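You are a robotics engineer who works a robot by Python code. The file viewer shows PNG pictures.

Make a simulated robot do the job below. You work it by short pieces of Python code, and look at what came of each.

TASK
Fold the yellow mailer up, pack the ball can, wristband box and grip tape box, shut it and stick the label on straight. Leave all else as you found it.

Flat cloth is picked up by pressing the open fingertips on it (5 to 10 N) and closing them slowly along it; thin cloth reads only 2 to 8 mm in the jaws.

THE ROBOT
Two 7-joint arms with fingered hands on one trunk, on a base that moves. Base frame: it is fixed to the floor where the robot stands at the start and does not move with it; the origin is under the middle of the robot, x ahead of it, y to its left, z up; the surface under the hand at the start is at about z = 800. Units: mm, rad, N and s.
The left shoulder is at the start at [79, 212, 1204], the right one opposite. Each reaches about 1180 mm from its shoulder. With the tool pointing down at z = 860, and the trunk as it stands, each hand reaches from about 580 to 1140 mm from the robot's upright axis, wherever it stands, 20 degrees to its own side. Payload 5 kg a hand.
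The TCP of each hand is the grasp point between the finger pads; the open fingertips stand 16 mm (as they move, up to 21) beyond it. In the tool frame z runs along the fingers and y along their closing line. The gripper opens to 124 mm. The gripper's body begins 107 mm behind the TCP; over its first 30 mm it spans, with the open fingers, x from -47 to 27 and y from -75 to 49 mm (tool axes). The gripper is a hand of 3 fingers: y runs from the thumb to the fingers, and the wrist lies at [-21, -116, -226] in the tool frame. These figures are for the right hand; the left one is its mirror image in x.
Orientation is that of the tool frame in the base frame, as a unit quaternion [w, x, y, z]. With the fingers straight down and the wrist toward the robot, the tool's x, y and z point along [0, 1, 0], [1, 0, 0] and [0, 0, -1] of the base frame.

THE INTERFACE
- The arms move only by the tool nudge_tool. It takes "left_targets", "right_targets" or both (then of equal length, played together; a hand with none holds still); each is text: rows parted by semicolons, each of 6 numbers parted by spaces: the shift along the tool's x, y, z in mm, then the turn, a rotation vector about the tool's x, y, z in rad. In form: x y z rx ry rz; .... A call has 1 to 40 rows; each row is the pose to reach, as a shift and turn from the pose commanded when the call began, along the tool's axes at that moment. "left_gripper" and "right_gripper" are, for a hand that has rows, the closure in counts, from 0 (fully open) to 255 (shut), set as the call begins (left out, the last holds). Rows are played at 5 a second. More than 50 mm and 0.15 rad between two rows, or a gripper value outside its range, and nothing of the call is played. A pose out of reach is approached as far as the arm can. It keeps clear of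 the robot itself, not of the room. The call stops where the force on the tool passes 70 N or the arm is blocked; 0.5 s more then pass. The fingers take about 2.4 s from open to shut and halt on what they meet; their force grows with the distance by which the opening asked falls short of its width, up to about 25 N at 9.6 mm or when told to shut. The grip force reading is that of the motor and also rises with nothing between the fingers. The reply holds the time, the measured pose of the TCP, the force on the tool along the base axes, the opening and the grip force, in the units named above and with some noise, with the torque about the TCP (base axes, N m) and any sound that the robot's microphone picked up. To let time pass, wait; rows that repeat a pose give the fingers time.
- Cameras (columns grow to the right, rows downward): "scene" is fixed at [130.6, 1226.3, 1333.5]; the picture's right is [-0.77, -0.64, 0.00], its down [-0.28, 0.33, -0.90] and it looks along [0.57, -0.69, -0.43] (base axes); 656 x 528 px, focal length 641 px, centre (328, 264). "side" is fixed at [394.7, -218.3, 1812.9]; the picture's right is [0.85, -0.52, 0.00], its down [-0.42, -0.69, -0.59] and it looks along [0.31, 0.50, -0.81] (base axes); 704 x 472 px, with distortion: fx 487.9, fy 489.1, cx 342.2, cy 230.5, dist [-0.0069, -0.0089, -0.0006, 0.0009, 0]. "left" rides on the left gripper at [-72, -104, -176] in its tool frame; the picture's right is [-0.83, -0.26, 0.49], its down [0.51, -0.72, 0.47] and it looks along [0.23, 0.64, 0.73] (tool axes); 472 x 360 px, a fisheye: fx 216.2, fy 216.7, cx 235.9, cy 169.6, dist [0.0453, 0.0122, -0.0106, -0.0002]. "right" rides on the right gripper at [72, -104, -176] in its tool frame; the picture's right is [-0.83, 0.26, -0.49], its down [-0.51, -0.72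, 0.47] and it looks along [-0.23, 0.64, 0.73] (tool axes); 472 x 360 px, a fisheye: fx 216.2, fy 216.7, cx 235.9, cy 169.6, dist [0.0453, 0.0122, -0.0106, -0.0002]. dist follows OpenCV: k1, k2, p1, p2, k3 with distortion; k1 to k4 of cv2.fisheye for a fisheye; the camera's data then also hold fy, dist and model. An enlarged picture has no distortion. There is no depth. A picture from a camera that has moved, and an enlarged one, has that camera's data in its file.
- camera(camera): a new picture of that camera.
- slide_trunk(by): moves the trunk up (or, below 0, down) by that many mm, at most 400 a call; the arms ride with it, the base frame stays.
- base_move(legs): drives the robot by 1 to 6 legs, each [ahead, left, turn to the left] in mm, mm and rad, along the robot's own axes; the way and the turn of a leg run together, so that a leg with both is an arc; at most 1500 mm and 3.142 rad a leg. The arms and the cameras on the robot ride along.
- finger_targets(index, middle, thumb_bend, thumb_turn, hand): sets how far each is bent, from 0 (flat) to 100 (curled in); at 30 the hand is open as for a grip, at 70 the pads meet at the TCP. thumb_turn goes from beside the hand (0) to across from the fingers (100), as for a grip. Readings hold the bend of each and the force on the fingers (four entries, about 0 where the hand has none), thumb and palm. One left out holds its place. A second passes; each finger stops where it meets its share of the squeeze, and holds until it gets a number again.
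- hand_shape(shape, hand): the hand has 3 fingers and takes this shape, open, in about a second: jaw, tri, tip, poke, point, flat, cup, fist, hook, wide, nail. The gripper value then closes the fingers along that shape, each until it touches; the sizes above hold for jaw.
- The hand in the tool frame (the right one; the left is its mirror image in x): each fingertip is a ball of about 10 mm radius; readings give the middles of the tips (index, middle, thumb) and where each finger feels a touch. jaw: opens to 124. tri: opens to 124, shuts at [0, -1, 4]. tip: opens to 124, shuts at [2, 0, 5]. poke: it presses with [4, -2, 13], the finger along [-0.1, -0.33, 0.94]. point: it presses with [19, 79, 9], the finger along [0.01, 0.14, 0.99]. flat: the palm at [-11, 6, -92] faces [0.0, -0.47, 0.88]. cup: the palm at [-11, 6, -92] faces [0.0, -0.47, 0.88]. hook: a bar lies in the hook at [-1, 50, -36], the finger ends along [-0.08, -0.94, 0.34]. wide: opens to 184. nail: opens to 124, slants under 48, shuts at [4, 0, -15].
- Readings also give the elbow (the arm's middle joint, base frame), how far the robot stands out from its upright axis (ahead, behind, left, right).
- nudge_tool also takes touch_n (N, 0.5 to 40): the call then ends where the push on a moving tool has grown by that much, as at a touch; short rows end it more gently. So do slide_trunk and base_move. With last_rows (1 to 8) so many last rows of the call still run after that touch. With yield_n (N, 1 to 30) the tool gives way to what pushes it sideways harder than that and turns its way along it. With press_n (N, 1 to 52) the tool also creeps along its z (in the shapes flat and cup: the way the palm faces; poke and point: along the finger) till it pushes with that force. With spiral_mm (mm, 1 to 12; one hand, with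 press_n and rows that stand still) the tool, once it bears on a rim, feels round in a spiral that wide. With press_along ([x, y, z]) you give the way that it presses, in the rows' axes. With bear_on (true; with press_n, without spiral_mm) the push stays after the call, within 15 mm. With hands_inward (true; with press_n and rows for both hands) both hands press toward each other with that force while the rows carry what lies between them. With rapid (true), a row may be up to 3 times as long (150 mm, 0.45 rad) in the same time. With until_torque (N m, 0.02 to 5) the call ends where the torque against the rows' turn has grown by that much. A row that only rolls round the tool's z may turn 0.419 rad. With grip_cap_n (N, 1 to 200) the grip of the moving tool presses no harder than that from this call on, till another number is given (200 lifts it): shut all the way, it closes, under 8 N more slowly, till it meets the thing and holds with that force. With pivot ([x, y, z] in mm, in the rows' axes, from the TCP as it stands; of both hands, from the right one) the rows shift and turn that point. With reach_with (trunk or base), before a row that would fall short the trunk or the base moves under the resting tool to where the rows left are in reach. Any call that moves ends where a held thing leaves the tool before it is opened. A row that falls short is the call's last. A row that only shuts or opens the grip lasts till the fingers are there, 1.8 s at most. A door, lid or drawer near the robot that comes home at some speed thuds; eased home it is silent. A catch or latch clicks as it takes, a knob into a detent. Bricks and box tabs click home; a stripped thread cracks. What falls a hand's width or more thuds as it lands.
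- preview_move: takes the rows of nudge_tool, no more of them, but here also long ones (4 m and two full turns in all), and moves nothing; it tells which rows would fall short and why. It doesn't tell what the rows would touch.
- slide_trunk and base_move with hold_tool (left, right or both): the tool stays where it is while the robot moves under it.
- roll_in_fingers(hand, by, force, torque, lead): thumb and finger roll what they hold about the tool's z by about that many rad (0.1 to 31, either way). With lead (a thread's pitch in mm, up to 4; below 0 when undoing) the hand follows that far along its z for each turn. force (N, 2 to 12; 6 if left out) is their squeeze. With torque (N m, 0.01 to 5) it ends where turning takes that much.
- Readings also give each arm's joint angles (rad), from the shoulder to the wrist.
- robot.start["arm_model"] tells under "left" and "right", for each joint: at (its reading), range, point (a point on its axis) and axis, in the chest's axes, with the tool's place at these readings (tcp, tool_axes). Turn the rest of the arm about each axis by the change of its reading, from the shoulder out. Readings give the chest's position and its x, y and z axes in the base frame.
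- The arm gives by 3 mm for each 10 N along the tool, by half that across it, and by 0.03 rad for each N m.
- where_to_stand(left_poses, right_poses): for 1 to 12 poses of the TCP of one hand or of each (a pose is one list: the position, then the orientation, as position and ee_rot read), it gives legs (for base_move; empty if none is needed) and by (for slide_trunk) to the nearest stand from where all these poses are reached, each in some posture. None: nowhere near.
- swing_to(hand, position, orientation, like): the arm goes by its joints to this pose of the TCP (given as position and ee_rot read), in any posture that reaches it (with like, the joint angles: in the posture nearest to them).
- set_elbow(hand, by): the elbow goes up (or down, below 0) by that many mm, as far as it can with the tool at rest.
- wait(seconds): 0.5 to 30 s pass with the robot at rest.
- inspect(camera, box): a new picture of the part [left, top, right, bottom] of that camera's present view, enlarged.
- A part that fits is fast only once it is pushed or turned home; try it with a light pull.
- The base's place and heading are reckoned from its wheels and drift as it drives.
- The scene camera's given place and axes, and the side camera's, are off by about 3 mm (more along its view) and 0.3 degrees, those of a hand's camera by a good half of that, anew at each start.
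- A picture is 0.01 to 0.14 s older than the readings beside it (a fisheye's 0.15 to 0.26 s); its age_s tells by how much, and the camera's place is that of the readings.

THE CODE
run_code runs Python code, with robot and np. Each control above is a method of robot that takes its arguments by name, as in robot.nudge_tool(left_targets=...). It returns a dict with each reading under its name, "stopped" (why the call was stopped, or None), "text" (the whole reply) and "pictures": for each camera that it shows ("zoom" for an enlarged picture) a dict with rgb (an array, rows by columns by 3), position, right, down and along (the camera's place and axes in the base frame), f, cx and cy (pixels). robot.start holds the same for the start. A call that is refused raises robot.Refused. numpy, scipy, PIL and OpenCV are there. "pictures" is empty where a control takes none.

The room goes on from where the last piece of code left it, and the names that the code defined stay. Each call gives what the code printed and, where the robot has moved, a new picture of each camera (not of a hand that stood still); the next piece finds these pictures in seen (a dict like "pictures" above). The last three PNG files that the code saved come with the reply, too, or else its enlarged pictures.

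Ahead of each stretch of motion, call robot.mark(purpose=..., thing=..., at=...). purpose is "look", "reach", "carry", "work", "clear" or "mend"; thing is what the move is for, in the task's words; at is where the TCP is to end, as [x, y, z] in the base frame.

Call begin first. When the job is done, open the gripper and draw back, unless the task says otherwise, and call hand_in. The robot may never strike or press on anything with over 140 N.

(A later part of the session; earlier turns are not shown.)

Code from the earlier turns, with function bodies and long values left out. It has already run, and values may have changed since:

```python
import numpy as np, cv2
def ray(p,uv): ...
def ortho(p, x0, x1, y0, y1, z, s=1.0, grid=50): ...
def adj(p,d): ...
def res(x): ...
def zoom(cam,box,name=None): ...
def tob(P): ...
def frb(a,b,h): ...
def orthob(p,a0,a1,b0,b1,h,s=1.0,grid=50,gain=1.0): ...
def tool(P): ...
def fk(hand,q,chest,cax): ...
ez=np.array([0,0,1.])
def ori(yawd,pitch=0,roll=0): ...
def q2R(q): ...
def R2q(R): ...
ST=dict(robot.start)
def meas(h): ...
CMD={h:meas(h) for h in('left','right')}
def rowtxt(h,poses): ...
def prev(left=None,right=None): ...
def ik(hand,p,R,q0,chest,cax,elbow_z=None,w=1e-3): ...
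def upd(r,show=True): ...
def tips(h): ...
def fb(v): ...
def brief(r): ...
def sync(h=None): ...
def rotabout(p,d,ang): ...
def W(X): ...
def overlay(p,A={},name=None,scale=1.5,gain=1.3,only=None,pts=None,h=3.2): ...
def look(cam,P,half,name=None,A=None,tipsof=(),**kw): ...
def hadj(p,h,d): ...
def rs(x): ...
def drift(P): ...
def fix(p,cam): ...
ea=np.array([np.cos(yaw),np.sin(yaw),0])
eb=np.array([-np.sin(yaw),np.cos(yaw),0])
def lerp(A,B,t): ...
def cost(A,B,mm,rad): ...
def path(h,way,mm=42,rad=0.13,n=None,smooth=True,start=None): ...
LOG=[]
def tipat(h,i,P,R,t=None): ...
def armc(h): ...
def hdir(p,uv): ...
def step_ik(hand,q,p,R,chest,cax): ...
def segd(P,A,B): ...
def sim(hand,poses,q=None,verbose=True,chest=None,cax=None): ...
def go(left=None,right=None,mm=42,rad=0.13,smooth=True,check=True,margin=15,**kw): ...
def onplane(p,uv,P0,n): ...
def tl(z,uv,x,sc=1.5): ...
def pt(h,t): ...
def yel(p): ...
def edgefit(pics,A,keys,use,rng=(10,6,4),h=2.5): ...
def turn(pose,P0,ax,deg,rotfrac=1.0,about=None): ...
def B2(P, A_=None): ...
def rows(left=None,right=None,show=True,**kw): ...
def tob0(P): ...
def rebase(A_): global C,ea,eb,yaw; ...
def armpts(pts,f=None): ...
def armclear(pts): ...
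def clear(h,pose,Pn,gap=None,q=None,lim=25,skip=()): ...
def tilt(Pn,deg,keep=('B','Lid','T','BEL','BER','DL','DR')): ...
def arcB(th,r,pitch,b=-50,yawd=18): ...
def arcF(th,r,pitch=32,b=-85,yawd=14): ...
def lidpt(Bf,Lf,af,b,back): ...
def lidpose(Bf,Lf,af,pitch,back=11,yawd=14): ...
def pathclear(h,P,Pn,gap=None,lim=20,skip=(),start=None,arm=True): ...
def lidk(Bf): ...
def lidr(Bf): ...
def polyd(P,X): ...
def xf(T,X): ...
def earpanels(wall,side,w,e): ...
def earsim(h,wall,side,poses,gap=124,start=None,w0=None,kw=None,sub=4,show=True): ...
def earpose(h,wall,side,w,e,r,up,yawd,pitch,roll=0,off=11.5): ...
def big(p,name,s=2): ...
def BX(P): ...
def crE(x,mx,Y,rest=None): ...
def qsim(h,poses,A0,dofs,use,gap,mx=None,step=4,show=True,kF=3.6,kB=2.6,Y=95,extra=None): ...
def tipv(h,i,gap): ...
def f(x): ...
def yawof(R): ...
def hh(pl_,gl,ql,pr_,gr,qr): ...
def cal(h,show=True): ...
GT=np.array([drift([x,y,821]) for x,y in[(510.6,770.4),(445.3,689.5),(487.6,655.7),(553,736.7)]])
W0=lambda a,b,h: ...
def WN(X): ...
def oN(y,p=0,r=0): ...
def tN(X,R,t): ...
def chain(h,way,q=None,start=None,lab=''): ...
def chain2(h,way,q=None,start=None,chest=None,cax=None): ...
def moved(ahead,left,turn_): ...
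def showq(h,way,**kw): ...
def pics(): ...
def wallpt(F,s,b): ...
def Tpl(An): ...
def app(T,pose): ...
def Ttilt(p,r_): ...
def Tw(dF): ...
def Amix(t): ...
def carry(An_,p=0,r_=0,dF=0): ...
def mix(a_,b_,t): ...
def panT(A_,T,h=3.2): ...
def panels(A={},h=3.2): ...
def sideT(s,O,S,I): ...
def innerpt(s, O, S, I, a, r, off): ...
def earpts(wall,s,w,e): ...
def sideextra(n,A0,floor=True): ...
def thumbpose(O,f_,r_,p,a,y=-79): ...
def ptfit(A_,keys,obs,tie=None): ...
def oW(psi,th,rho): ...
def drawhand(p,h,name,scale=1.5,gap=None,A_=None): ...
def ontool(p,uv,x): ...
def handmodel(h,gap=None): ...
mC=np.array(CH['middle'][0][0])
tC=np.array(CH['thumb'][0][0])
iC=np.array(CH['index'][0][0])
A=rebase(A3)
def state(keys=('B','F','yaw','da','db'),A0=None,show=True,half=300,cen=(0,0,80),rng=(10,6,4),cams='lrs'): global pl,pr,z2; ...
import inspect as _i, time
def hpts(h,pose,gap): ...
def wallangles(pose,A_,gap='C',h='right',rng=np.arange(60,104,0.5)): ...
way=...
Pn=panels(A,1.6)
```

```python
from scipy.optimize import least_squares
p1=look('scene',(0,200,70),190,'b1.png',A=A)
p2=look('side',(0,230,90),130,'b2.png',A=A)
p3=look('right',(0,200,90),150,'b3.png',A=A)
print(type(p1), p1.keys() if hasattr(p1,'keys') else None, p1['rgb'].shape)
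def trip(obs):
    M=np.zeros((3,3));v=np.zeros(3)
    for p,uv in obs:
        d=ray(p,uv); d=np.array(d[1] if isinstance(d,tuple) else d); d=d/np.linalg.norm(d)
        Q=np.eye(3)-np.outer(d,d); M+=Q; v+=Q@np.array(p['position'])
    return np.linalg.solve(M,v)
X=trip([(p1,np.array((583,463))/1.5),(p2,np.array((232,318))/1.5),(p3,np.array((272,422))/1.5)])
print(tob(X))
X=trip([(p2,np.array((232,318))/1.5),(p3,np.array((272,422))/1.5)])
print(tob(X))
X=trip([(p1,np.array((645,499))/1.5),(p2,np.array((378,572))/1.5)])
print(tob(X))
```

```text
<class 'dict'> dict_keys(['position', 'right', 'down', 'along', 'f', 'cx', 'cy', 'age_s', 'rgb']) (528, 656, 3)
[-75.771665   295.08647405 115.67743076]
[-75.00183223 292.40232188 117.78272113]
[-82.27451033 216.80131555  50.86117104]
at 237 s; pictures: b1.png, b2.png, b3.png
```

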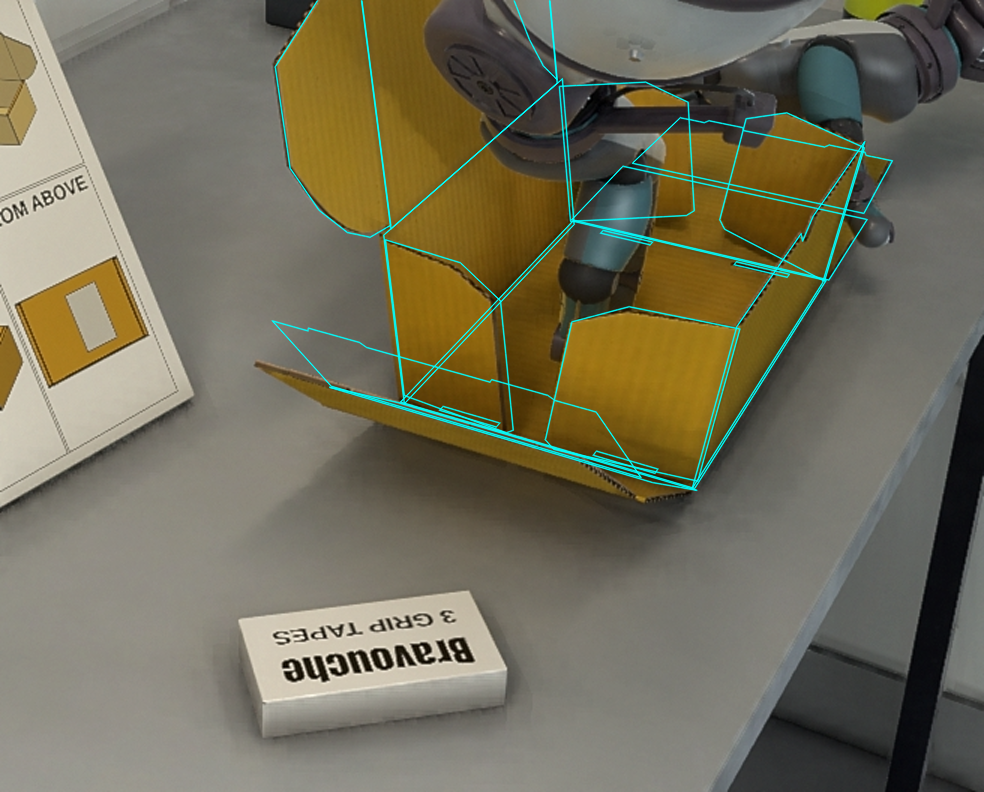

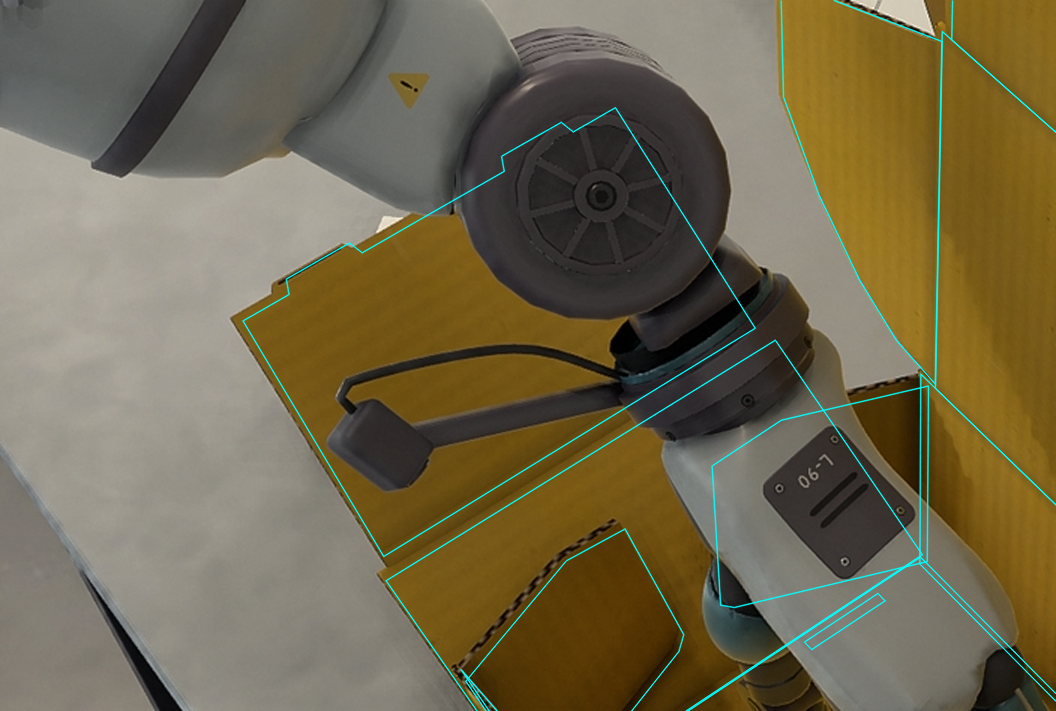

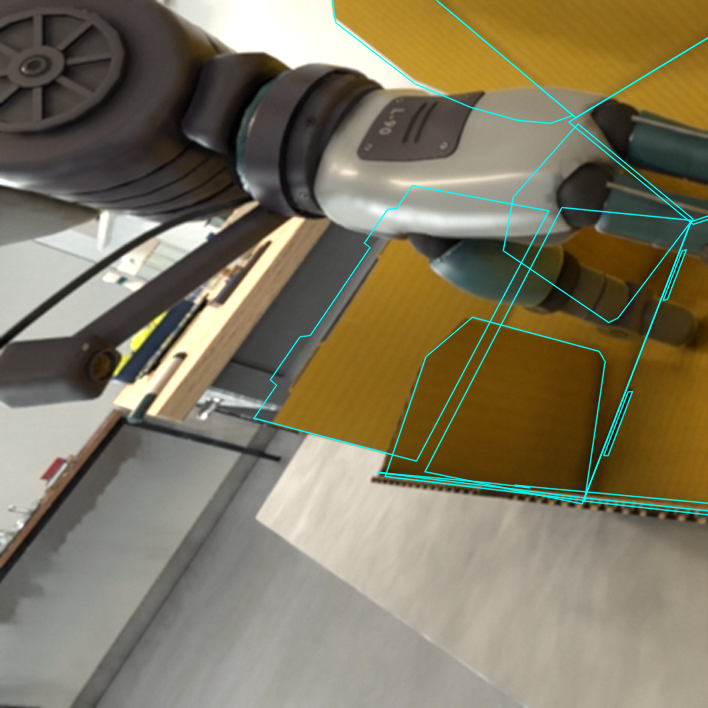

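```python
A.update({'OL':29,'SL':6,'IL':6})
X,r_,l=handmodel('left',68)
for lab in ('index','middle','thumb'):
    s=l==lab; print(lab,[(tuple(x.round(0)),round(rr,1)) for x,rr in list(zip(X[s],r_[s]))[::3]])
print([ (j['range']) for j in robot.start['arm_model']['left']['joints']] if 'joints' in robot.start['arm_model']['left'] else robot.start['arm_model']['left'])
print(ST['left_joint angles'])
print([tob(drift(g)).round(0) for g in GT])
R=ori(-90,30,0); print(np.array([[R[:,i]@e for e in (ea,eb,ez)] for i in range(3)]).round(2))
print(innerpt(1,29,6,6,0,94,0), innerpt(1,90,90,90,0,50,11.6))
```

```text
index [((np.float64(-9.0), np.float64(44.0), np.float64(4.0)), np.float64(10.0)), ((np.float64(-11.0), np.float64(45.0), np.float64(-8.0)), np.float64(11.5)), ((np.float64(-12.0), np.float64(46.0), np.float64(-20.0)), np.float64(12.2)), ((np.float64(-13.0), np.float64(46.0), np.float64(-41.0)), np.float64(13.0)), ((np.float64(-14.0), np.float64(39.0), np.float64(-70.0)), np.float64(13.0))]
middle [((np.float64(16.0), np.float64(44.0), np.float64(4.0)), np.float64(10.0)), ((np.float64(14.0), np.float64(53.0), np.float64(-7.0)), np.float64(11.5)), ((np.float64(14.0), np.float64(59.0), np.float64(-18.0)), np.float64(12.2)), ((np.float64(14.0), np.float64(66.0), np.float64(-42.0)), np.float64(13.0)), ((np.float64(14.0), np.float64(54.0), np.float64(-70.0)), np.float64(13.0))]
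thumb [((np.float64(-0.0), np.float64(-44.0), np.float64(4.0)), np.float64(10.0)), ((np.float64(-1.0), np.float64(-46.0), np.float64(-14.0)), np.float64(13.0)), ((np.float64(-3.0), np.float64(-47.0), np.float64(-30.0)), np.float64(14.2)), ((np.float64(-5.0), np.float64(-47.0), np.float64(-59.0)), np.float64(15.0)), ((np.float64(-7.0), np.float64(-45.0), np.float64(-84.0)), np.float64(17.5))]
{'at': [0.52011, 1.00758, 0.33371, 2.10853, 0.99397, -1.49191, 0.28815], 'range': [[-1.15192, 2.96706], [-0.40143, 2.56563], [-2.56563, 2.56563], [0.03491, 2.51327], [-2.86234, 2.86234], [-2.00713, 2.00713], [-3.00197, 3.00197]], 'point': [[20.0, 127.9, 0.0], [20.0, 211.7, 0.0], [58.1, 333.1, -66.5], [171.4, 622.5, -196.1], [255.8, 611.8, -77.7], [390.9, 526.9, 176.7], [441.4, 526.9, 154.9]], 'axis': [[0.0, -1.0, 0.0], [0.8678, 0.0, 0.497], [-0.2653, -0.8456, 0.4632], [0.6812, -0.5044, -0.5306], [-0.4501, 0.2829, -0.847], [-0.1124, -0.9589, -0.2606], [-0.9186, 0.0003, 0.3952]], 'slides': [False, False, False, False, False, False, False], 'tcp': [603.3, 505.5, 38.2], 'tool_axes': [[0.0001, 1.0, -0.0004], [0.8685, 0.0001, 0.4958], [0.4958, -0.0004, -0.8685]]}
[1.813, 0.717, -2.234, 1.623, -0.831, 0.443, 1.967]
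[array([ 14., 395.,  21.]), array([-64., 327.,  21.]), array([-28., 286.,  21.]), array([ 50., 355.,  21.])]
[[ 1.    0.    0.  ]
 [ 0.   -0.87  0.5 ]
 [ 0.   -0.5  -0.87]]
[  0.         289.95940878 114.39988376] [  0.  108.9  47.6]
at 237 s; pictures: none, as the robot has not moved
```

```python
def ftip(gap): return (tipv('left',0,gap)+tipv('left',1,gap))/2
def fpose(b,h,pitch,gap=68,a=0,yaw=-90):
    R=ori(yaw,pitch,0); return tipat('left',0,(a,b,h),R,ftip(gap))
def rollpath(db=0,a=0):
    out=[]
    for O,ph in ((29,12),(38,16),(48,18),(58,19),(68,20)):
        e=innerpt(1,O,ph/2,ph/2,0,94,0)
        out.append((O,ph,e[1]+12.5+db,e[2]-22,30))
    for O,ph,r,p in ((79,20,70,30),(90,22,68,30),(91,40,65,30),(91,58,62,30),(91,76,60,29),(91,94,58,27),(90,110,56,25)):
        e=innerpt(1,O,ph*0.55,ph*0.45,0,r,11.6)
        out.append((O,ph,e[1]+db,e[2],p))
    return out
RP=rollpath()
for x in RP:
    P=fpose(*x[2:]); th=tob(P[0]+P[1]@tipv('left',2,68))
    A2=dict(A,OL=x[0],SL=x[1]*0.55,IL=x[1]*0.45,BEL=max(72,min(90,x[0])),FEL=max(72,min(90,x[0])))
    print(np.round(x,0),tob(P[0]).round(0),'thumb',th.round(0),clear('left',P,panels(A2,1.6),68,lim=12))
tr=[(W((7,38,100)),ori(-80,0,0)),(W((0,75,150)),ori(-84,8,0)),(W((-3,200,172)),ori(-88,18,0)),(W((-3,315,168)),ori(-90,27,0)),(W((-3,356,125)),ori(-90,30,0)),fpose(316,94,30)]
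showq('left',tr+[fpose(*x[2:]) for x in RP]+[(W((-3,124.5,50)),ori(-90,0,0))])
```

```text
[ 29.  12. 302.  92.  30.] [ -4. 343.  74.] thumb [ -4. 379.  48.] {'IL:middle': -5, 'IL:index': 7}
[ 38.  16. 277. 121.  30.] [ -4. 318. 102.] thumb [ -4. 354.  77.] {'IL:middle': -5, 'IL:index': 7}
[ 48.  18. 248. 144.  30.] [ -3. 288. 125.] thumb [ -3. 324. 100.] {'IL:middle': -5, 'IL:index': 7}
[ 58.  19. 216. 160.  30.] [ -4. 256. 141.] thumb [ -4. 292. 116.] {'IL:middle': -5, 'IL:index': 5}
[ 68.  20. 182. 170.  30.] [ -4. 222. 152.] thumb [ -4. 258. 126.] {'IL:middle': -5, 'IL:index': 1}
[ 79.  20. 147. 175.  30.] [ -4. 187. 156.] thumb [ -4. 224. 131.] {'IL:middle': -3, 'IL:index': 0}
[ 90.  22. 112. 173.  30.] [ -4. 152. 154.] thumb [ -4. 188. 129.] {'IL:middle': 0, 'IL:index': 0}
[ 91.  40.  90. 162.  30.] [ -4. 130. 143.] thumb [ -4. 166. 118.] {'IL:middle': 0, 'IL:index': 0}
[ 91.  58.  75. 146.  30.] [ -4. 115. 128.] thumb [ -4. 152. 102.] {'IL:middle': 0, 'IL:index': 0}
[ 91.  76.  66. 128.  29.] [ -4. 106. 110.] thumb [ -3. 143.  86.] {'FEL:thumb': 9, 'OL:thumb': 3, 'IL:middle': 0, 'IL:index': 0}
[ 91.  94.  62. 109.  27.] [ -4. 103.  93.] thumb [ -3. 140.  69.] {'FEL:thumb': 6, 'BEL:thumb': 11, 'OL:thumb': 1, 'IL:middle': 0, 'IL:index': 0}
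[ 90. 110.  65.  93.  25.] [ -4. 107.  78.] thumb [ -4. 145.  56.] {'FEL:thumb': 9, 'OL:thumb': 4, 'IL:middle': 0, 'IL:index': 0}
   [  7.  38. 100.] [ 1.97  0.77 -2.26  1.72 -0.84  0.51  2.03] e0 elb [-262.  403.  575.] {'can': 602, 'tab': 198, 'wall': 508, 'board': 221}
   [ -0.  75. 150.] [ 1.91  0.93 -2.1   1.72 -0.71  0.69  1.8 ] e0 elb [-318.  451.  555.] {'can': 641, 'tab': 258, 'wall': 512, 'board': 248}
   [ -3. 200. 172.] [ 1.79  1.09 -1.94  1.52 -0.48  1.03  1.43] e0 elb [-381.  489.  525.] {'can': 712, 'tab': 276, 'wall': 515, 'board': 264}
   [ -3. 315. 168.] [ 1.68  1.09 -1.88  1.19 -0.31  1.38  1.18] e0 elb [-384.  489.  499.] {'can': 821, 'tab': 250, 'wall': 517, 'board': 309}
   [ -3. 356. 125.] [ 1.57  1.02 -1.87  0.97 -0.23  1.51  1.05] e0 elb [-363.  473.  467.] {'can': 821, 'tab': 198, 'wall': 518, 'board': 323}
   [ -4. 356.  75.] [ 1.5   0.96 -1.87  0.86 -0.2   1.53  0.98] e0 elb [-346.  456.  438.] {'can': 821, 'tab': 149, 'wall': 520, 'board': 328}
   [ -4. 343.  74.] [ 1.5   0.97 -1.87  0.91 -0.21  1.49  0.99] e0 elb [-349.  458.  440.] {'can': 821, 'tab': 147, 'wall': 519, 'board': 328}
   [ -4. 318. 102.] [ 1.55  1.01 -1.88  1.04 -0.22  1.42  1.05] e0 elb [-362.  471.  460.] {'can': 821, 'tab': 175, 'wall': 518, 'board': 320}
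   [ -3. 288. 125.] [ 1.6   1.04 -1.88  1.16 -0.24  1.35  1.11] e0 elb [-371.  478.  474.] {'can': 821, 'tab': 198, 'wall': 517, 'board': 313}
   [ -4. 256. 141.] [ 1.63  1.06 -1.88  1.26 -0.25  1.28  1.15] e0 elb [-375.  482.  484.] {'can': 821, 'tab': 215, 'wall': 515, 'board': 307}
   [ -4. 222. 152.] [ 1.65  1.06 -1.88  1.34 -0.26  1.21  1.19] e0 elb [-375.  483.  489.] {'can': 821, 'tab': 225, 'wall': 513, 'board': 300}
   [ -4. 187. 156.] [ 1.66  1.05 -1.88  1.41 -0.27  1.14  1.22] e0 elb [-371.  481.  491.] {'can': 821, 'tab': 230, 'wall': 511, 'board': 288}
   [ -4. 152. 154.] [ 1.66  1.03 -1.88  1.46 -0.27  1.08  1.24] e0 elb [-363.  476.  490.] {'can': 798, 'tab': 228, 'wall': 510, 'board': 269}
   [ -4. 130. 143.] [ 1.64  1.01 -1.88  1.48 -0.27  1.03  1.24] e0 elb [-355.  471.  484.] {'can': 775, 'tab': 216, 'wall': 509, 'board': 253}
   [ -4. 115. 128.] [ 1.62  0.99 -1.88  1.48 -0.26  1.    1.23] e0 elb [-347.  465.  476.] {'can': 760, 'tab': 201, 'wall': 508, 'board': 240}
   [ -4. 106. 110.] [ 1.6   0.97 -1.89  1.47 -0.27  0.98  1.22] e0 elb [-341.  459.  470.] {'can': 748, 'tab': 187, 'wall': 507, 'board': 229}
   [ -4. 103.  93.] [ 1.6   0.95 -1.91  1.47 -0.3   0.95  1.22] e0 elb [-334.  455.  466.] {'can': 740, 'tab': 174, 'wall': 507, 'board': 220}
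   [ -4. 107.  78.] [ 1.6   0.94 -1.92  1.46 -0.32  0.93  1.23] e0 elb [-331.  452.  465.] {'can': 739, 'tab': 166, 'wall': 507, 'board': 216}
   [ -3. 125.  50.] [ 1.86  0.84 -2.23  1.58 -0.71  0.7   1.62] e0 elb [-287.  427.  537.] {'can': 689, 'tab': 174, 'wall': 503, 'board': 213}
at 237 s; pictures: none, as the robot has not moved
```

```python
cal('left')
tr=[(W((8,36,95)),ori(-80,0,0)),(W((0,70,150)),ori(-84,6,0)),(W((-3,200,174)),ori(-88,18,0)),(W((-3,315,172)),ori(-90,27,0)),(W((-3,362,130)),ori(-90,30,0)),fpose(319,94,30)]
P=path('left',tr)
print(len(P)); print(pathclear('left',P,panels(A,1.6),68,lim=22))
for p_ in P: print(tob(p_[0]).round(0),end=' ')
```

```text
cmd-meas left [ -1.8   2.4 -13.4]
13
{'base:thumb': (7, 1), 'base:middle': (7, 1), 'base:index': (7, 1), 'IL:middle': (11, 13), 'IL:index': (17, 13)}
[ 8. 35. 44.] [ 8. 38. 83.] [  4.  51. 119.] [  1.  78. 146.] [ -1. 115. 158.] [ -2. 153. 165.] [ -3. 192. 171.] [ -3. 231. 173.] [ -3. 270. 173.] [ -3. 309. 168.] [ -3. 342. 148.] [ -3. 360. 114.] [ -4. 359.  75.]
at 237 s; pictures: scene, side
```

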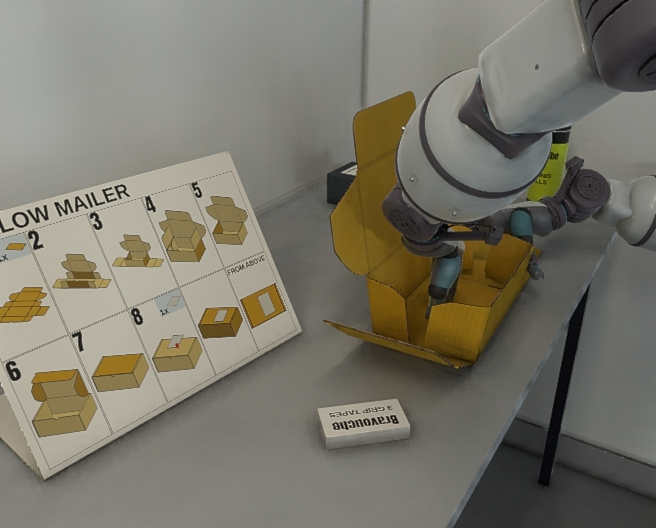

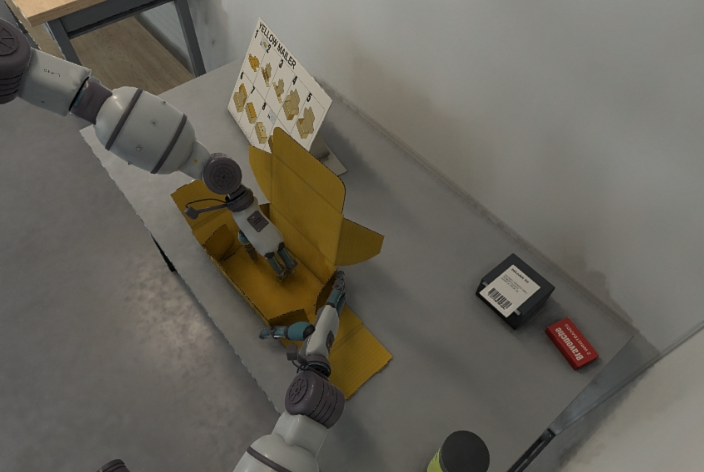

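```python
tr=[(W((8,36,95)),ori(-80,0,0)),(W((0,70,150)),ori(-84,6,0)),(W((-3,200,174)),ori(-88,18,0)),(W((-3,320,172)),ori(-90,27,0)),(W((-3,368,130)),ori(-90,30,0)),fpose(323,94,30)]
P=path('left',tr)
robot.mark(purpose='reach',thing='yellow mailer (left side flap)',at=[float(x) for x in P[-1][0]])
r=rows(left=P)
time.sleep(0.3)
print(ST['right_force'],ST['right_finger forces'],ST['right_touch'],ST['right_fingertips'])
r=state(cen=(0,100,80))
```

```text
t 237.4 stopped: stopped in row 2 (right hand): the held thing left the tool; the commanded pose is now the measured one ["left joints allow a turn about the tool's z of: [5.76, -0.349]", 'stops so far: 1', 'stopped in row 2 (right hand): the held thing left the tool; the commanded pose is now the measured one']
  l tcp [13.7 29.6 20.3] F [0.4 0.6 0.1] gap 66.5 ff [0.0, 0.0, 0.0, 0.0, 0.1, 0.0] elb [-245.  388.  518.] 
     tips [[14.1, -13.7, 15.0], [37.5, -9.6, 15.8], [5.1, 72.7, 16.3]]
  r tcp [ -17.1 -103.3   58.9] F [-0.3 -0.8  0.8] gap 192.9 ff [0.1, 0.0, 0.0, 0.0, 0.0, 0.0] elb [-540. -479.   81.] 
     tips [[103.5, -127.1, 70.8], [103.4, -125.1, 34.2], [-101.4, -124.4, 38.6]]
[-0.2, -0.8, 0.8] [0.1, 0.0, 0.0, 0.0, 0.0, 0.0] None [[17.5, 118.5, -30.3], [-16.1, 122.8, -16.2], [-36.0, -81.0, -10.4]]
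fit {'B': 73.88, 'F': 79.76, 'yaw': -0.01, 'da': -3.77, 'db': 3.89} 338 med 0.72
at 238 s; pictures: scene, side, a1.png, a3.png, a2.png
```

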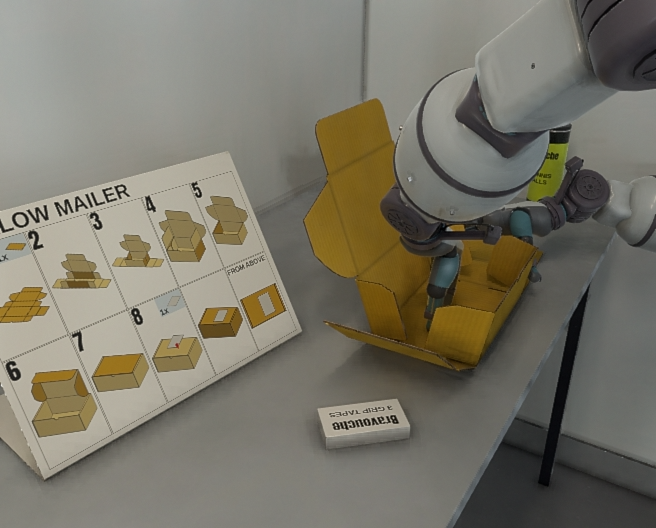

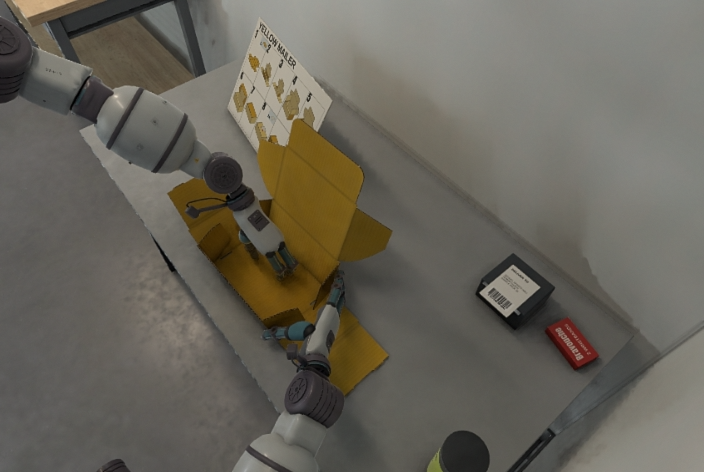

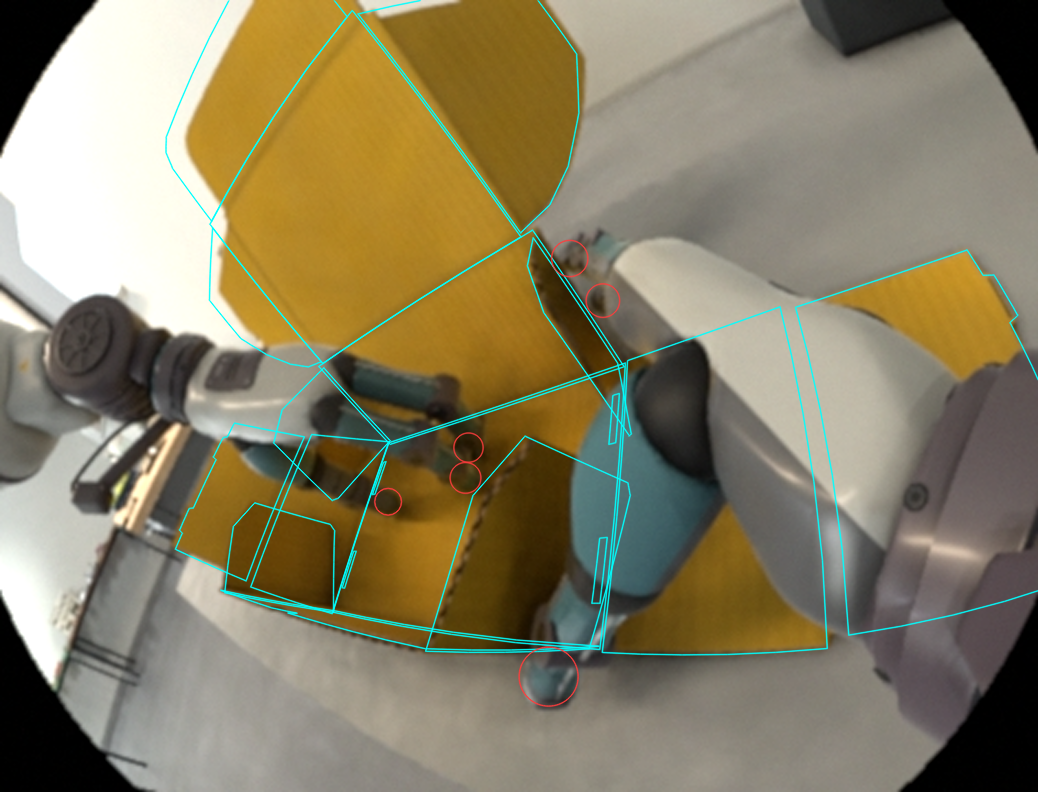

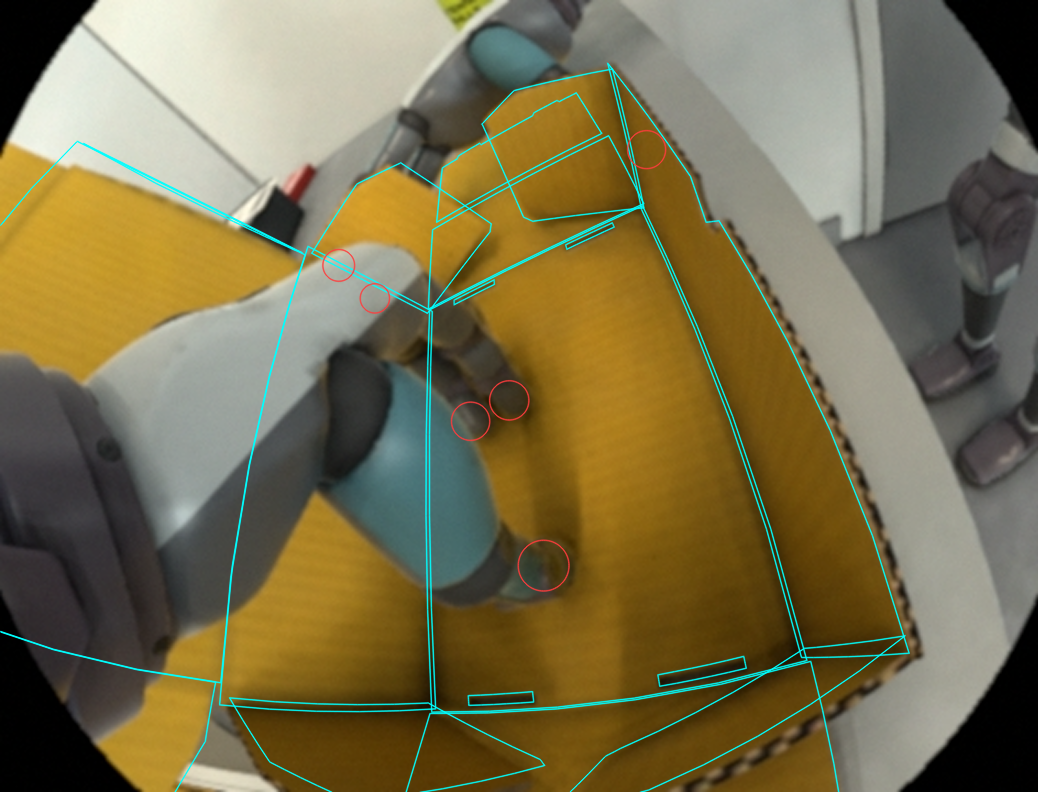

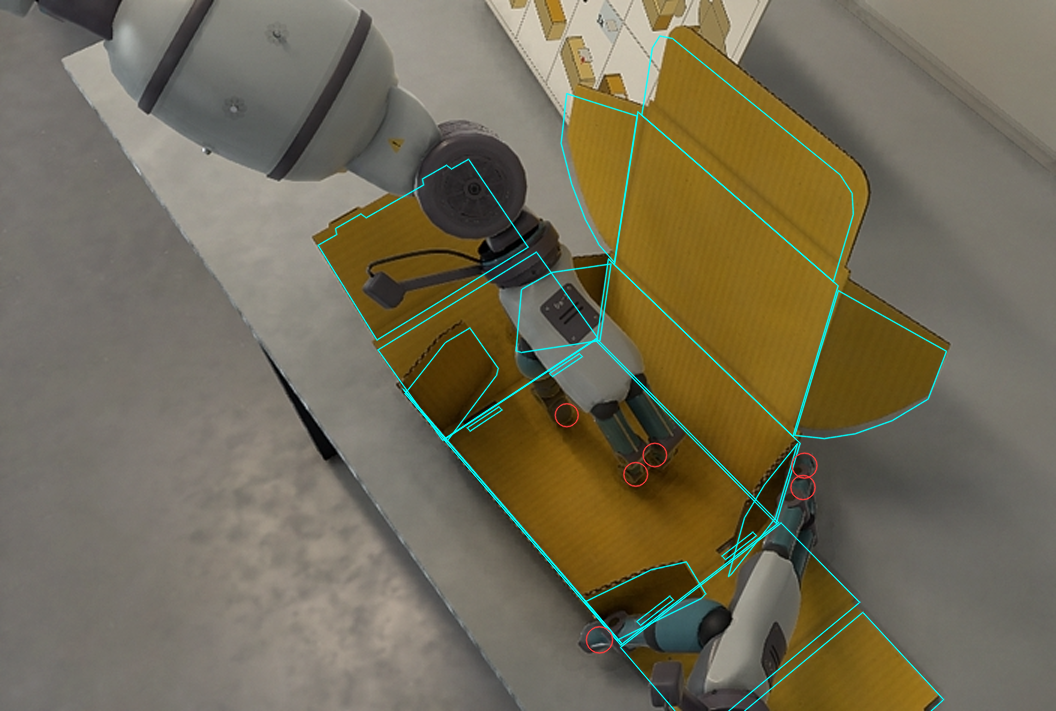

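```python
import re
seen_=set()
for t in LOG:
    for h in ('left','right'):
        m=re.search(h+r'_finger_gap: ([\d.]+).*?'+h+r'_shape: (\w+).*?'+h+r'_bend: (\[.*?\]).*?'+h+r'_fingertips: (\[\[.*?\]\])',t,re.S)
        if m:
            key=(h,m.group(2),round(float(m.group(1))/6))
            if key not in seen_:
                seen_.add(key); print(h,m.groups())
for g in (184,170,150):
    X,r_,l=handmodel('right',g)
    for lab in ('index','middle','thumb'):
        s=l==lab; print(g,lab,[(x.round(0).tolist(),float(round(rr,1))) for x,rr in list(zip(X[s],r_[s]))[::3]])
```

```text
left ('21.5', 'jaw', '[64.0, 65.0, 62.0, 100.0]', '[[-7.3, 18.5, 6.2], [14.7, 17.2, 4.6], [-0.2, -23.6, 4.5]]')
right ('42.2', 'nail', '[68.0, 93.0, 47.0, 100.0]', '[[4.9, 30.1, -14.9], [-12.8, -3.7, -57.7], [3.0, -33.2, -16.9]]')
left ('11.5', 'jaw', '[67.0, 67.0, 66.0, 100.0]', '[[-7.9, 14.0, 4.6], [15.6, 14.0, 5.3], [0.1, -15.7, 3.3]]')
right ('38.8', 'nail', '[68.0, 93.0, 50.0, 100.0]', '[[3.7, 29.1, -13.4], [-12.9, -4.3, -56.7], [3.8, -30.3, -16.2]]')
left ('8.2', 'jaw', '[67.0, 67.0, 68.0, 100.0]', '[[-9.2, 15.3, 4.6], [14.8, 14.7, 5.3], [0.2, -14.9, 3.6]]')
right ('16.7', 'fingers', '[90.0, 93.0, 50.0, 100.0]', '[[7.4, -19.2, -46.8], [-12.9, -4.3, -56.7], [3.6, -30.5, -17.2]]')
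right ('91.0', 'fingers', '[31.0, 93.0, 50.0, 100.0]', '[[10.5, 76.3, -5.5], [-12.9, -4.3, -56.7], [3.4, -28.8, -16.7]]')
right ('118.1', 'fingers', '[12.0, 93.0, 41.0, 100.0]', '[[12.8, 102.8, -13.2], [-12.9, -4.3, -56.7], [1.7, -29.6, -17.0]]')
right ('128.5', 'fingers', '[3.0, 93.0, 41.0, 100.0]', '[[17.0, 113.5, -22.6], [-12.9, -4.3, -56.7], [1.7, -29.6, -17.0]]')
left ('146.6', 'wide', '[26.0, 25.0, 0.0, 99.0]', '[[-8.7, 83.6, -3.4], [15.8, 84.1, -2.3], [-0.1, -83.6, -4.7]]')
right ('131.3', 'fingers', '[1.0, 93.0, 41.0, 100.0]', '[[20.5, 114.7, -26.1], [-12.9, -4.3, -56.7], [1.7, -29.6, -17.0]]')
left ('149.2', 'wide', '[26.0, 25.0, 0.0, 100.0]', '[[-8.7, 83.6, -3.4], [14.4, 83.1, -3.9], [1.3, -85.1, -5.5]]')
right ('48.2', 'jaw', '[56.0, 55.0, 51.0, 100.0]', '[[7.5, 31.6, 4.5], [-16.6, 33.1, 5.4], [0.2, -33.2, 3.7]]')
right ('40.0', 'jaw', '[58.0, 58.0, 57.0, 100.0]', '[[7.9, 29.1, 4.7], [-15.9, 29.7, 5.3], [0.1, -30.9, 2.7]]')
right ('38.3', 'jaw', '[58.0, 58.0, 58.0, 100.0]', '[[7.9, 29.1, 4.7], [-15.9, 29.7, 5.3], [0.1, -29.4, 4.4]]')
left ('46.6', 'wide', '[55.0, 55.0, 55.0, 100.0]', '[[-7.3, 32.0, 5.3], [16.0, 32.7, 4.6], [0.4, -33.8, 2.9]]')
left ('75.1', 'wide', '[45.0, 46.0, 46.0, 100.0]', '[[-8.8, 48.6, 4.6], [14.2, 46.7, 5.4], [-0.2, -48.9, 3.6]]')
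left ('73.6', 'wide', '[47.0, 46.0, 46.0, 100.0]', '[[-7.9, 45.3, 4.9], [14.2, 46.7, 5.4], [1.5, -49.0, 3.1]]')
right ('0.1', 'jaw', '[70.0, 71.0, 69.0, 100.0]', '[[10.3, 5.5, 5.2], [-16.3, 7.5, 4.5], [-0.2, -11.8, 3.1]]')
right ('55.1', 'jaw', '[52.0, 52.0, 54.0, 100.0]', '[[7.9, 37.6, 5.6], [-16.4, 37.6, 4.8], [0.4, -39.3, 3.5]]')
left ('88.0', 'wide', '[41.0, 41.0, 42.0, 99.0]', '[[-7.5, 53.9, 4.8], [15.7, 54.7, 4.7], [0.3, -56.1, 3.3]]')
left ('56.5', 'wide', '[52.0, 52.0, 52.0, 100.0]', '[[-8.5, 36.8, 4.7], [16.3, 38.3, 4.5], [0.3, -38.8, 3.4]]')
right ('91.0', 'jaw', '[41.0, 41.0, 41.0, 99.0]', '[[7.9, 54.1, 5.2], [-15.9, 55.1, 4.7], [-0.1, -56.0, 3.8]]')
left ('57.1', 'wide', '[52.0, 52.0, 51.0, 100.0]', '[[-8.8, 37.8, 4.9], [16.3, 38.3, 4.5], [0.1, -38.8, 3.0]]')
left ('37.8', 'wide', '[63.0, 59.0, 60.0, 100.0]', '[[-8.0, 23.0, 3.1], [15.5, 28.0, 3.4], [-0.6, -19.7, 0.7]]')
left ('44.5', 'wide', '[56.0, 56.0, 56.0, 100.0]', '[[-8.7, 32.8, 5.3], [15.3, 32.1, 4.8], [0.4, -33.5, 3.7]]')
left ('65.1', 'wide', '[48.0, 48.0, 51.0, 100.0]', '[[-8.2, 42.7, 5.2], [15.7, 44.0, 5.0], [-0.1, -43.8, 2.6]]')
right ('31.7', 'jaw', '[60.0, 60.0, 60.0, 100.0]', '[[8.0, 24.8, 5.0], [-16.6, 24.9, 5.4], [0.0, -26.6, 3.6]]')
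right ('117.0', 'jaw', '[31.0, 30.0, 34.0, 98.0]', '[[9.1, 70.4, 4.2], [-16.1, 70.9, 4.7], [0.0, -71.9, 1.7]]')
right ('192.4', 'fingers', '[0.0, 5.0, 22.0, 100.0]', '[[15.9, 117.6, -29.7], [-15.0, 121.7, -16.3], [-22.8, -83.6, -6.8]]')
right ('195.6', 'fingers', '[0.0, 5.0, 22.0, 100.0]', '[[16.7, 120.5, -33.3], [-15.0, 121.7, -16.3], [-22.8, -83.6, -6.8]]')
184 index [([9.0, 102.0, -18.0], 10.0), ([12.0, 90.0, -29.0], 11.5), ([13.0, 80.0, -38.0], 12.2), ([15.0, 63.0, -54.0], 13.0), ([14.0, 47.0, -76.0], 13.0)]
184 middle [([-16.0, 102.0, -18.0], 10.0), ([-13.0, 106.0, -30.0], 11.5), ([-13.0, 104.0, -41.0], 12.2), ([-14.0, 95.0, -63.0], 13.0), ([-14.0, 69.0, -81.0], 13.0)]
184 thumb [([0.0, -102.0, -18.0], 10.0), ([3.0, -87.0, -32.0], 13.0), ([6.0, -76.0, -44.0], 14.2), ([9.0, -59.0, -67.0], 15.0), ([8.0, -51.0, -88.0], 17.5)]
170 index [([9.0, 95.0, -12.0], 10.0), ([12.0, 84.0, -24.0], 11.5), ([13.0, 76.0, -34.0], 12.2), ([15.0, 61.0, -51.0], 13.0), ([14.0, 46.0, -74.0], 13.0)]
170 middle [([-16.0, 95.0, -12.0], 10.0), ([-13.0, 100.0, -24.0], 11.5), ([-13.0, 99.0, -36.0], 12.2), ([-14.0, 92.0, -59.0], 13.0), ([-14.0, 67.0, -79.0], 13.0)]
170 thumb [([0.0, -95.0, -12.0], 10.0), ([3.0, -82.0, -28.0], 13.0), ([5.0, -73.0, -41.0], 14.2), ([8.0, -58.0, -66.0], 15.0), ([8.0, -50.0, -87.0], 17.5)]
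150 index [([9.0, 85.0, -4.0], 10.0), ([11.0, 77.0, -17.0], 11.5), ([13.0, 70.0, -27.0], 12.2), ([14.0, 58.0, -47.0], 13.0), ([14.0, 45.0, -72.0], 13.0)]
150 middle [([-16.0, 85.0, -4.0], 10.0), ([-13.0, 90.0, -16.0], 11.5), ([-13.0, 91.0, -29.0], 12.2), ([-14.0, 87.0, -54.0], 13.0), ([-14.0, 64.0, -76.0], 13.0)]
150 thumb [([0.0, -85.0, -4.0], 10.0), ([3.0, -75.0, -21.0], 13.0), ([5.0, -68.0, -36.0], 14.2), ([8.0, -56.0, -63.0], 15.0), ([8.0, -49.0, -86.0], 17.5)]
at 238 s; pictures: none, as the robot has not moved
```

```python
sync()
robot.mark(purpose='mend',thing='yellow mailer (hold the floor down)',at=[float(x) for x in CMD['left'][0]])
r=rows(left=[CMD['left']]*3,press_n=20,bear_on=True)
time.sleep(0.3)
A0=dict(A,B=63,F=77,da=-3.8,db=3.9,OL=29)
r=state(A0=A0,rng=(16,8,4))
print(ST['right_bend'],ST['right_fingertips'])
```

```text
t 239.1 stopped: None ["left joints allow a turn about the tool's z of: [5.76, -0.349]", 'stops so far: 1']
  l tcp [14.1 28.7 19.6] F [-0.2  1.4 23.1] gap 68.1 ff [8.8, 4.1, 0.0, 0.1, 10.9, 0.0] elb [-241.  387.  518.] 
     tips [[13.5, -14.3, 14.7], [37.1, -10.4, 15.1], [5.9, 72.5, 16.1]]
  r tcp [ -17.8 -105.4   57.1] F [ 0.5 -2.5  0.6] gap 191.7 ff [1.5, 0.1, 0.0, 0.0, 0.0, 0.0] elb [-540. -480.   82.] 
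     tips [[102.2, -128.5, 66.5], [102.7, -127.5, 32.6], [-101.9, -125.8, 36.9]]
fit {'B': 70.2, 'F': 79.8, 'yaw': -0.24, 'da': -4.16, 'db': 7.42} 515 med 0.85
[0.0, 5.0, 21.0, 100.0] [[15.2, 118.3, -28.4], [-16.1, 122.8, -16.2], [-35.6, -80.8, -10.0]]
at 239 s; pictures: scene, side, a1.png, a3.png, a2.png
```

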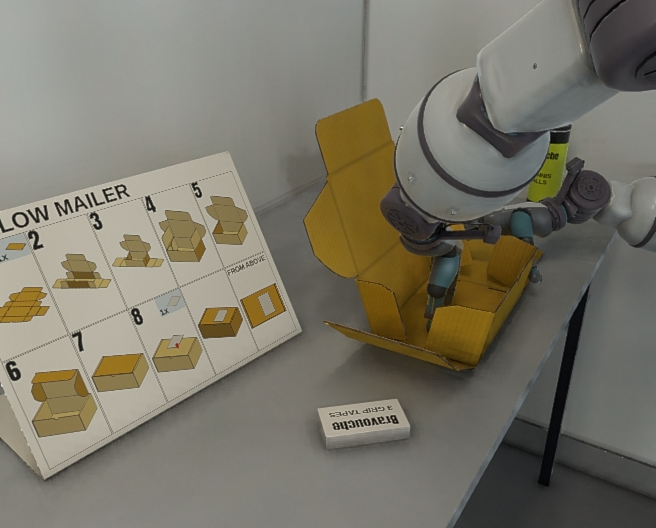

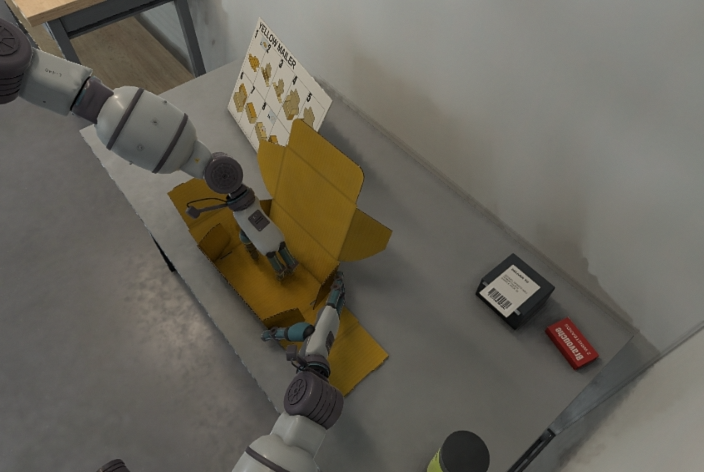

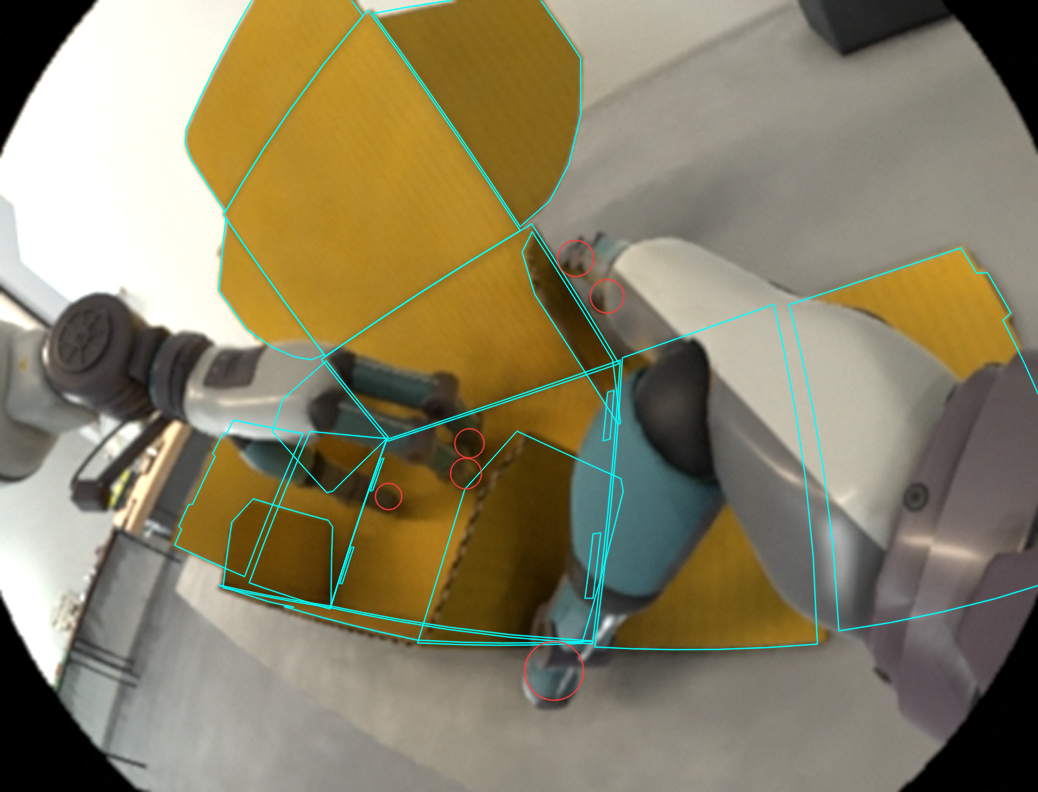

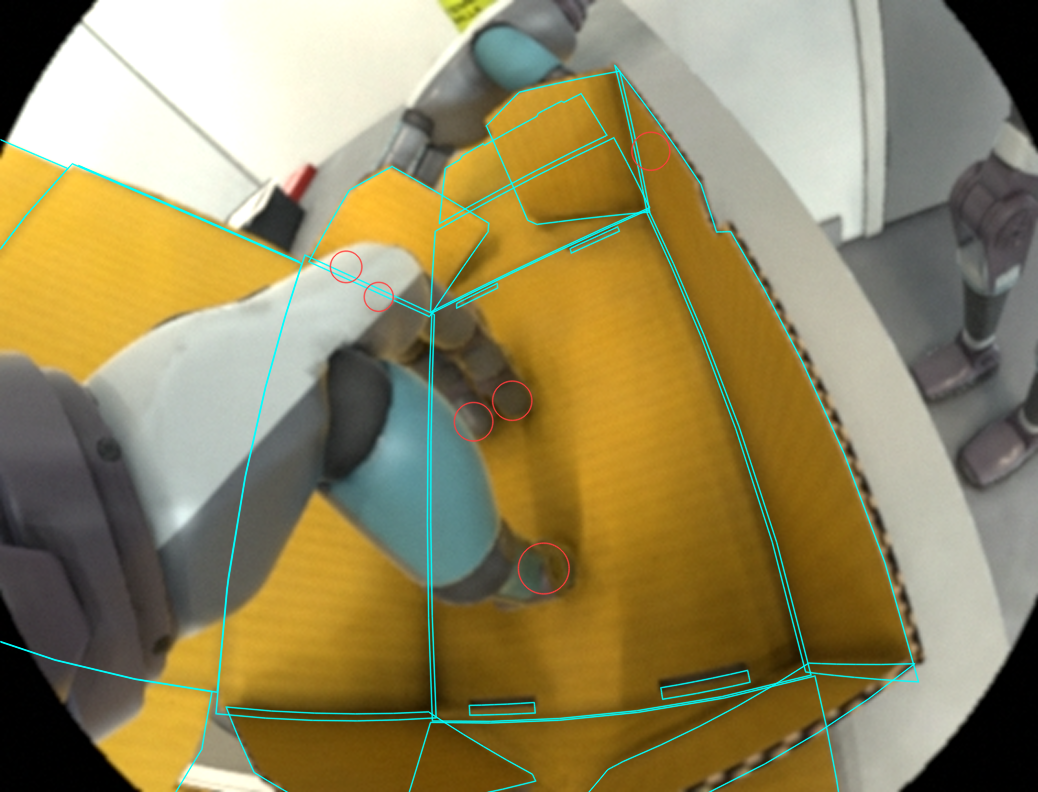

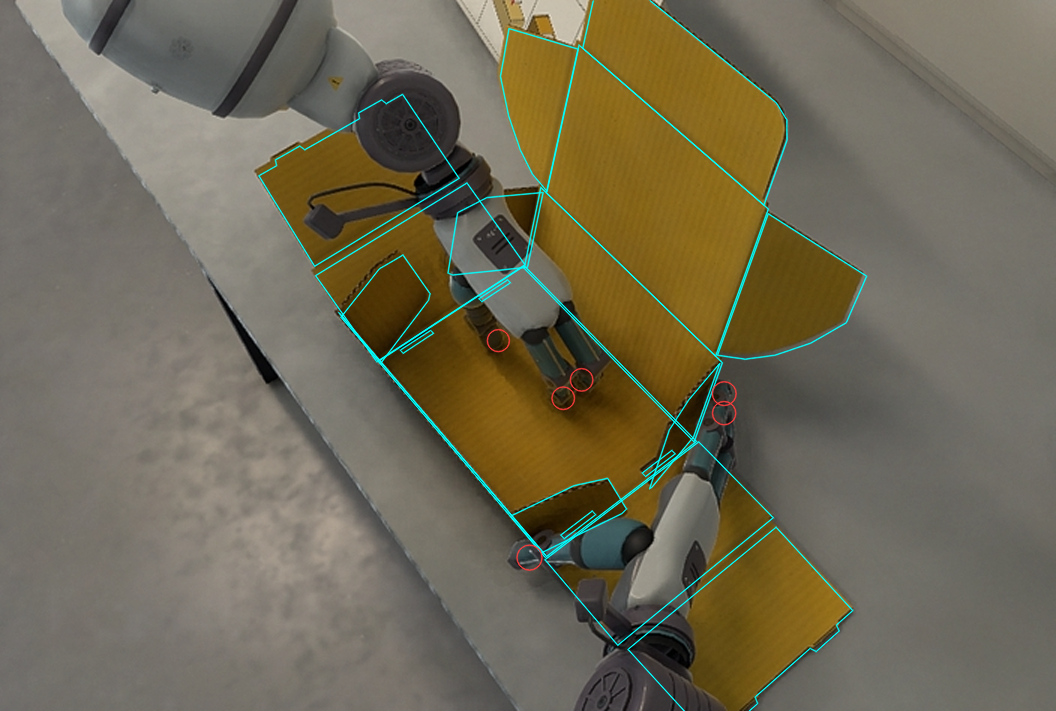

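```python
A.update({'B':70.2,'F':79.8,'yaw':-0.24,'da':-4.16,'db':7.42})
for c in ('r','l','s'):
    try: print(c,{k:v for k,v in state(show=False,cams=c,rng=(8,5,3)).items() if k in('B','F','yaw','da','db')})
    except Exception as e: print(c,e)
```

```text
fit {'B': 69.93, 'F': 79.59, 'yaw': -0.04, 'da': -4.57, 'db': 6.51} 159 med 0.54
r {'yaw': -0.04, 'da': -4.57, 'db': 6.51, 'B': 69.93, 'F': 79.59}
fit {'B': 70.7, 'F': 80.13, 'yaw': -0.17, 'da': -3.59, 'db': 4.51} 121 med 0.53
l {'yaw': -0.17, 'da': -3.59, 'db': 4.51, 'B': 70.7, 'F': 80.13}
fit {'B': 70.08, 'F': 79.62, 'yaw': -0.19, 'da': -3.85, 'db': 10.85} 228 med 0.67
s {'yaw': -0.19, 'da': -3.85, 'db': 10.85, 'B': 70.08, 'F': 79.62}
at 239 s; pictures: 741_zoom.png, 745_zoom.png, 749_zoom.png
```

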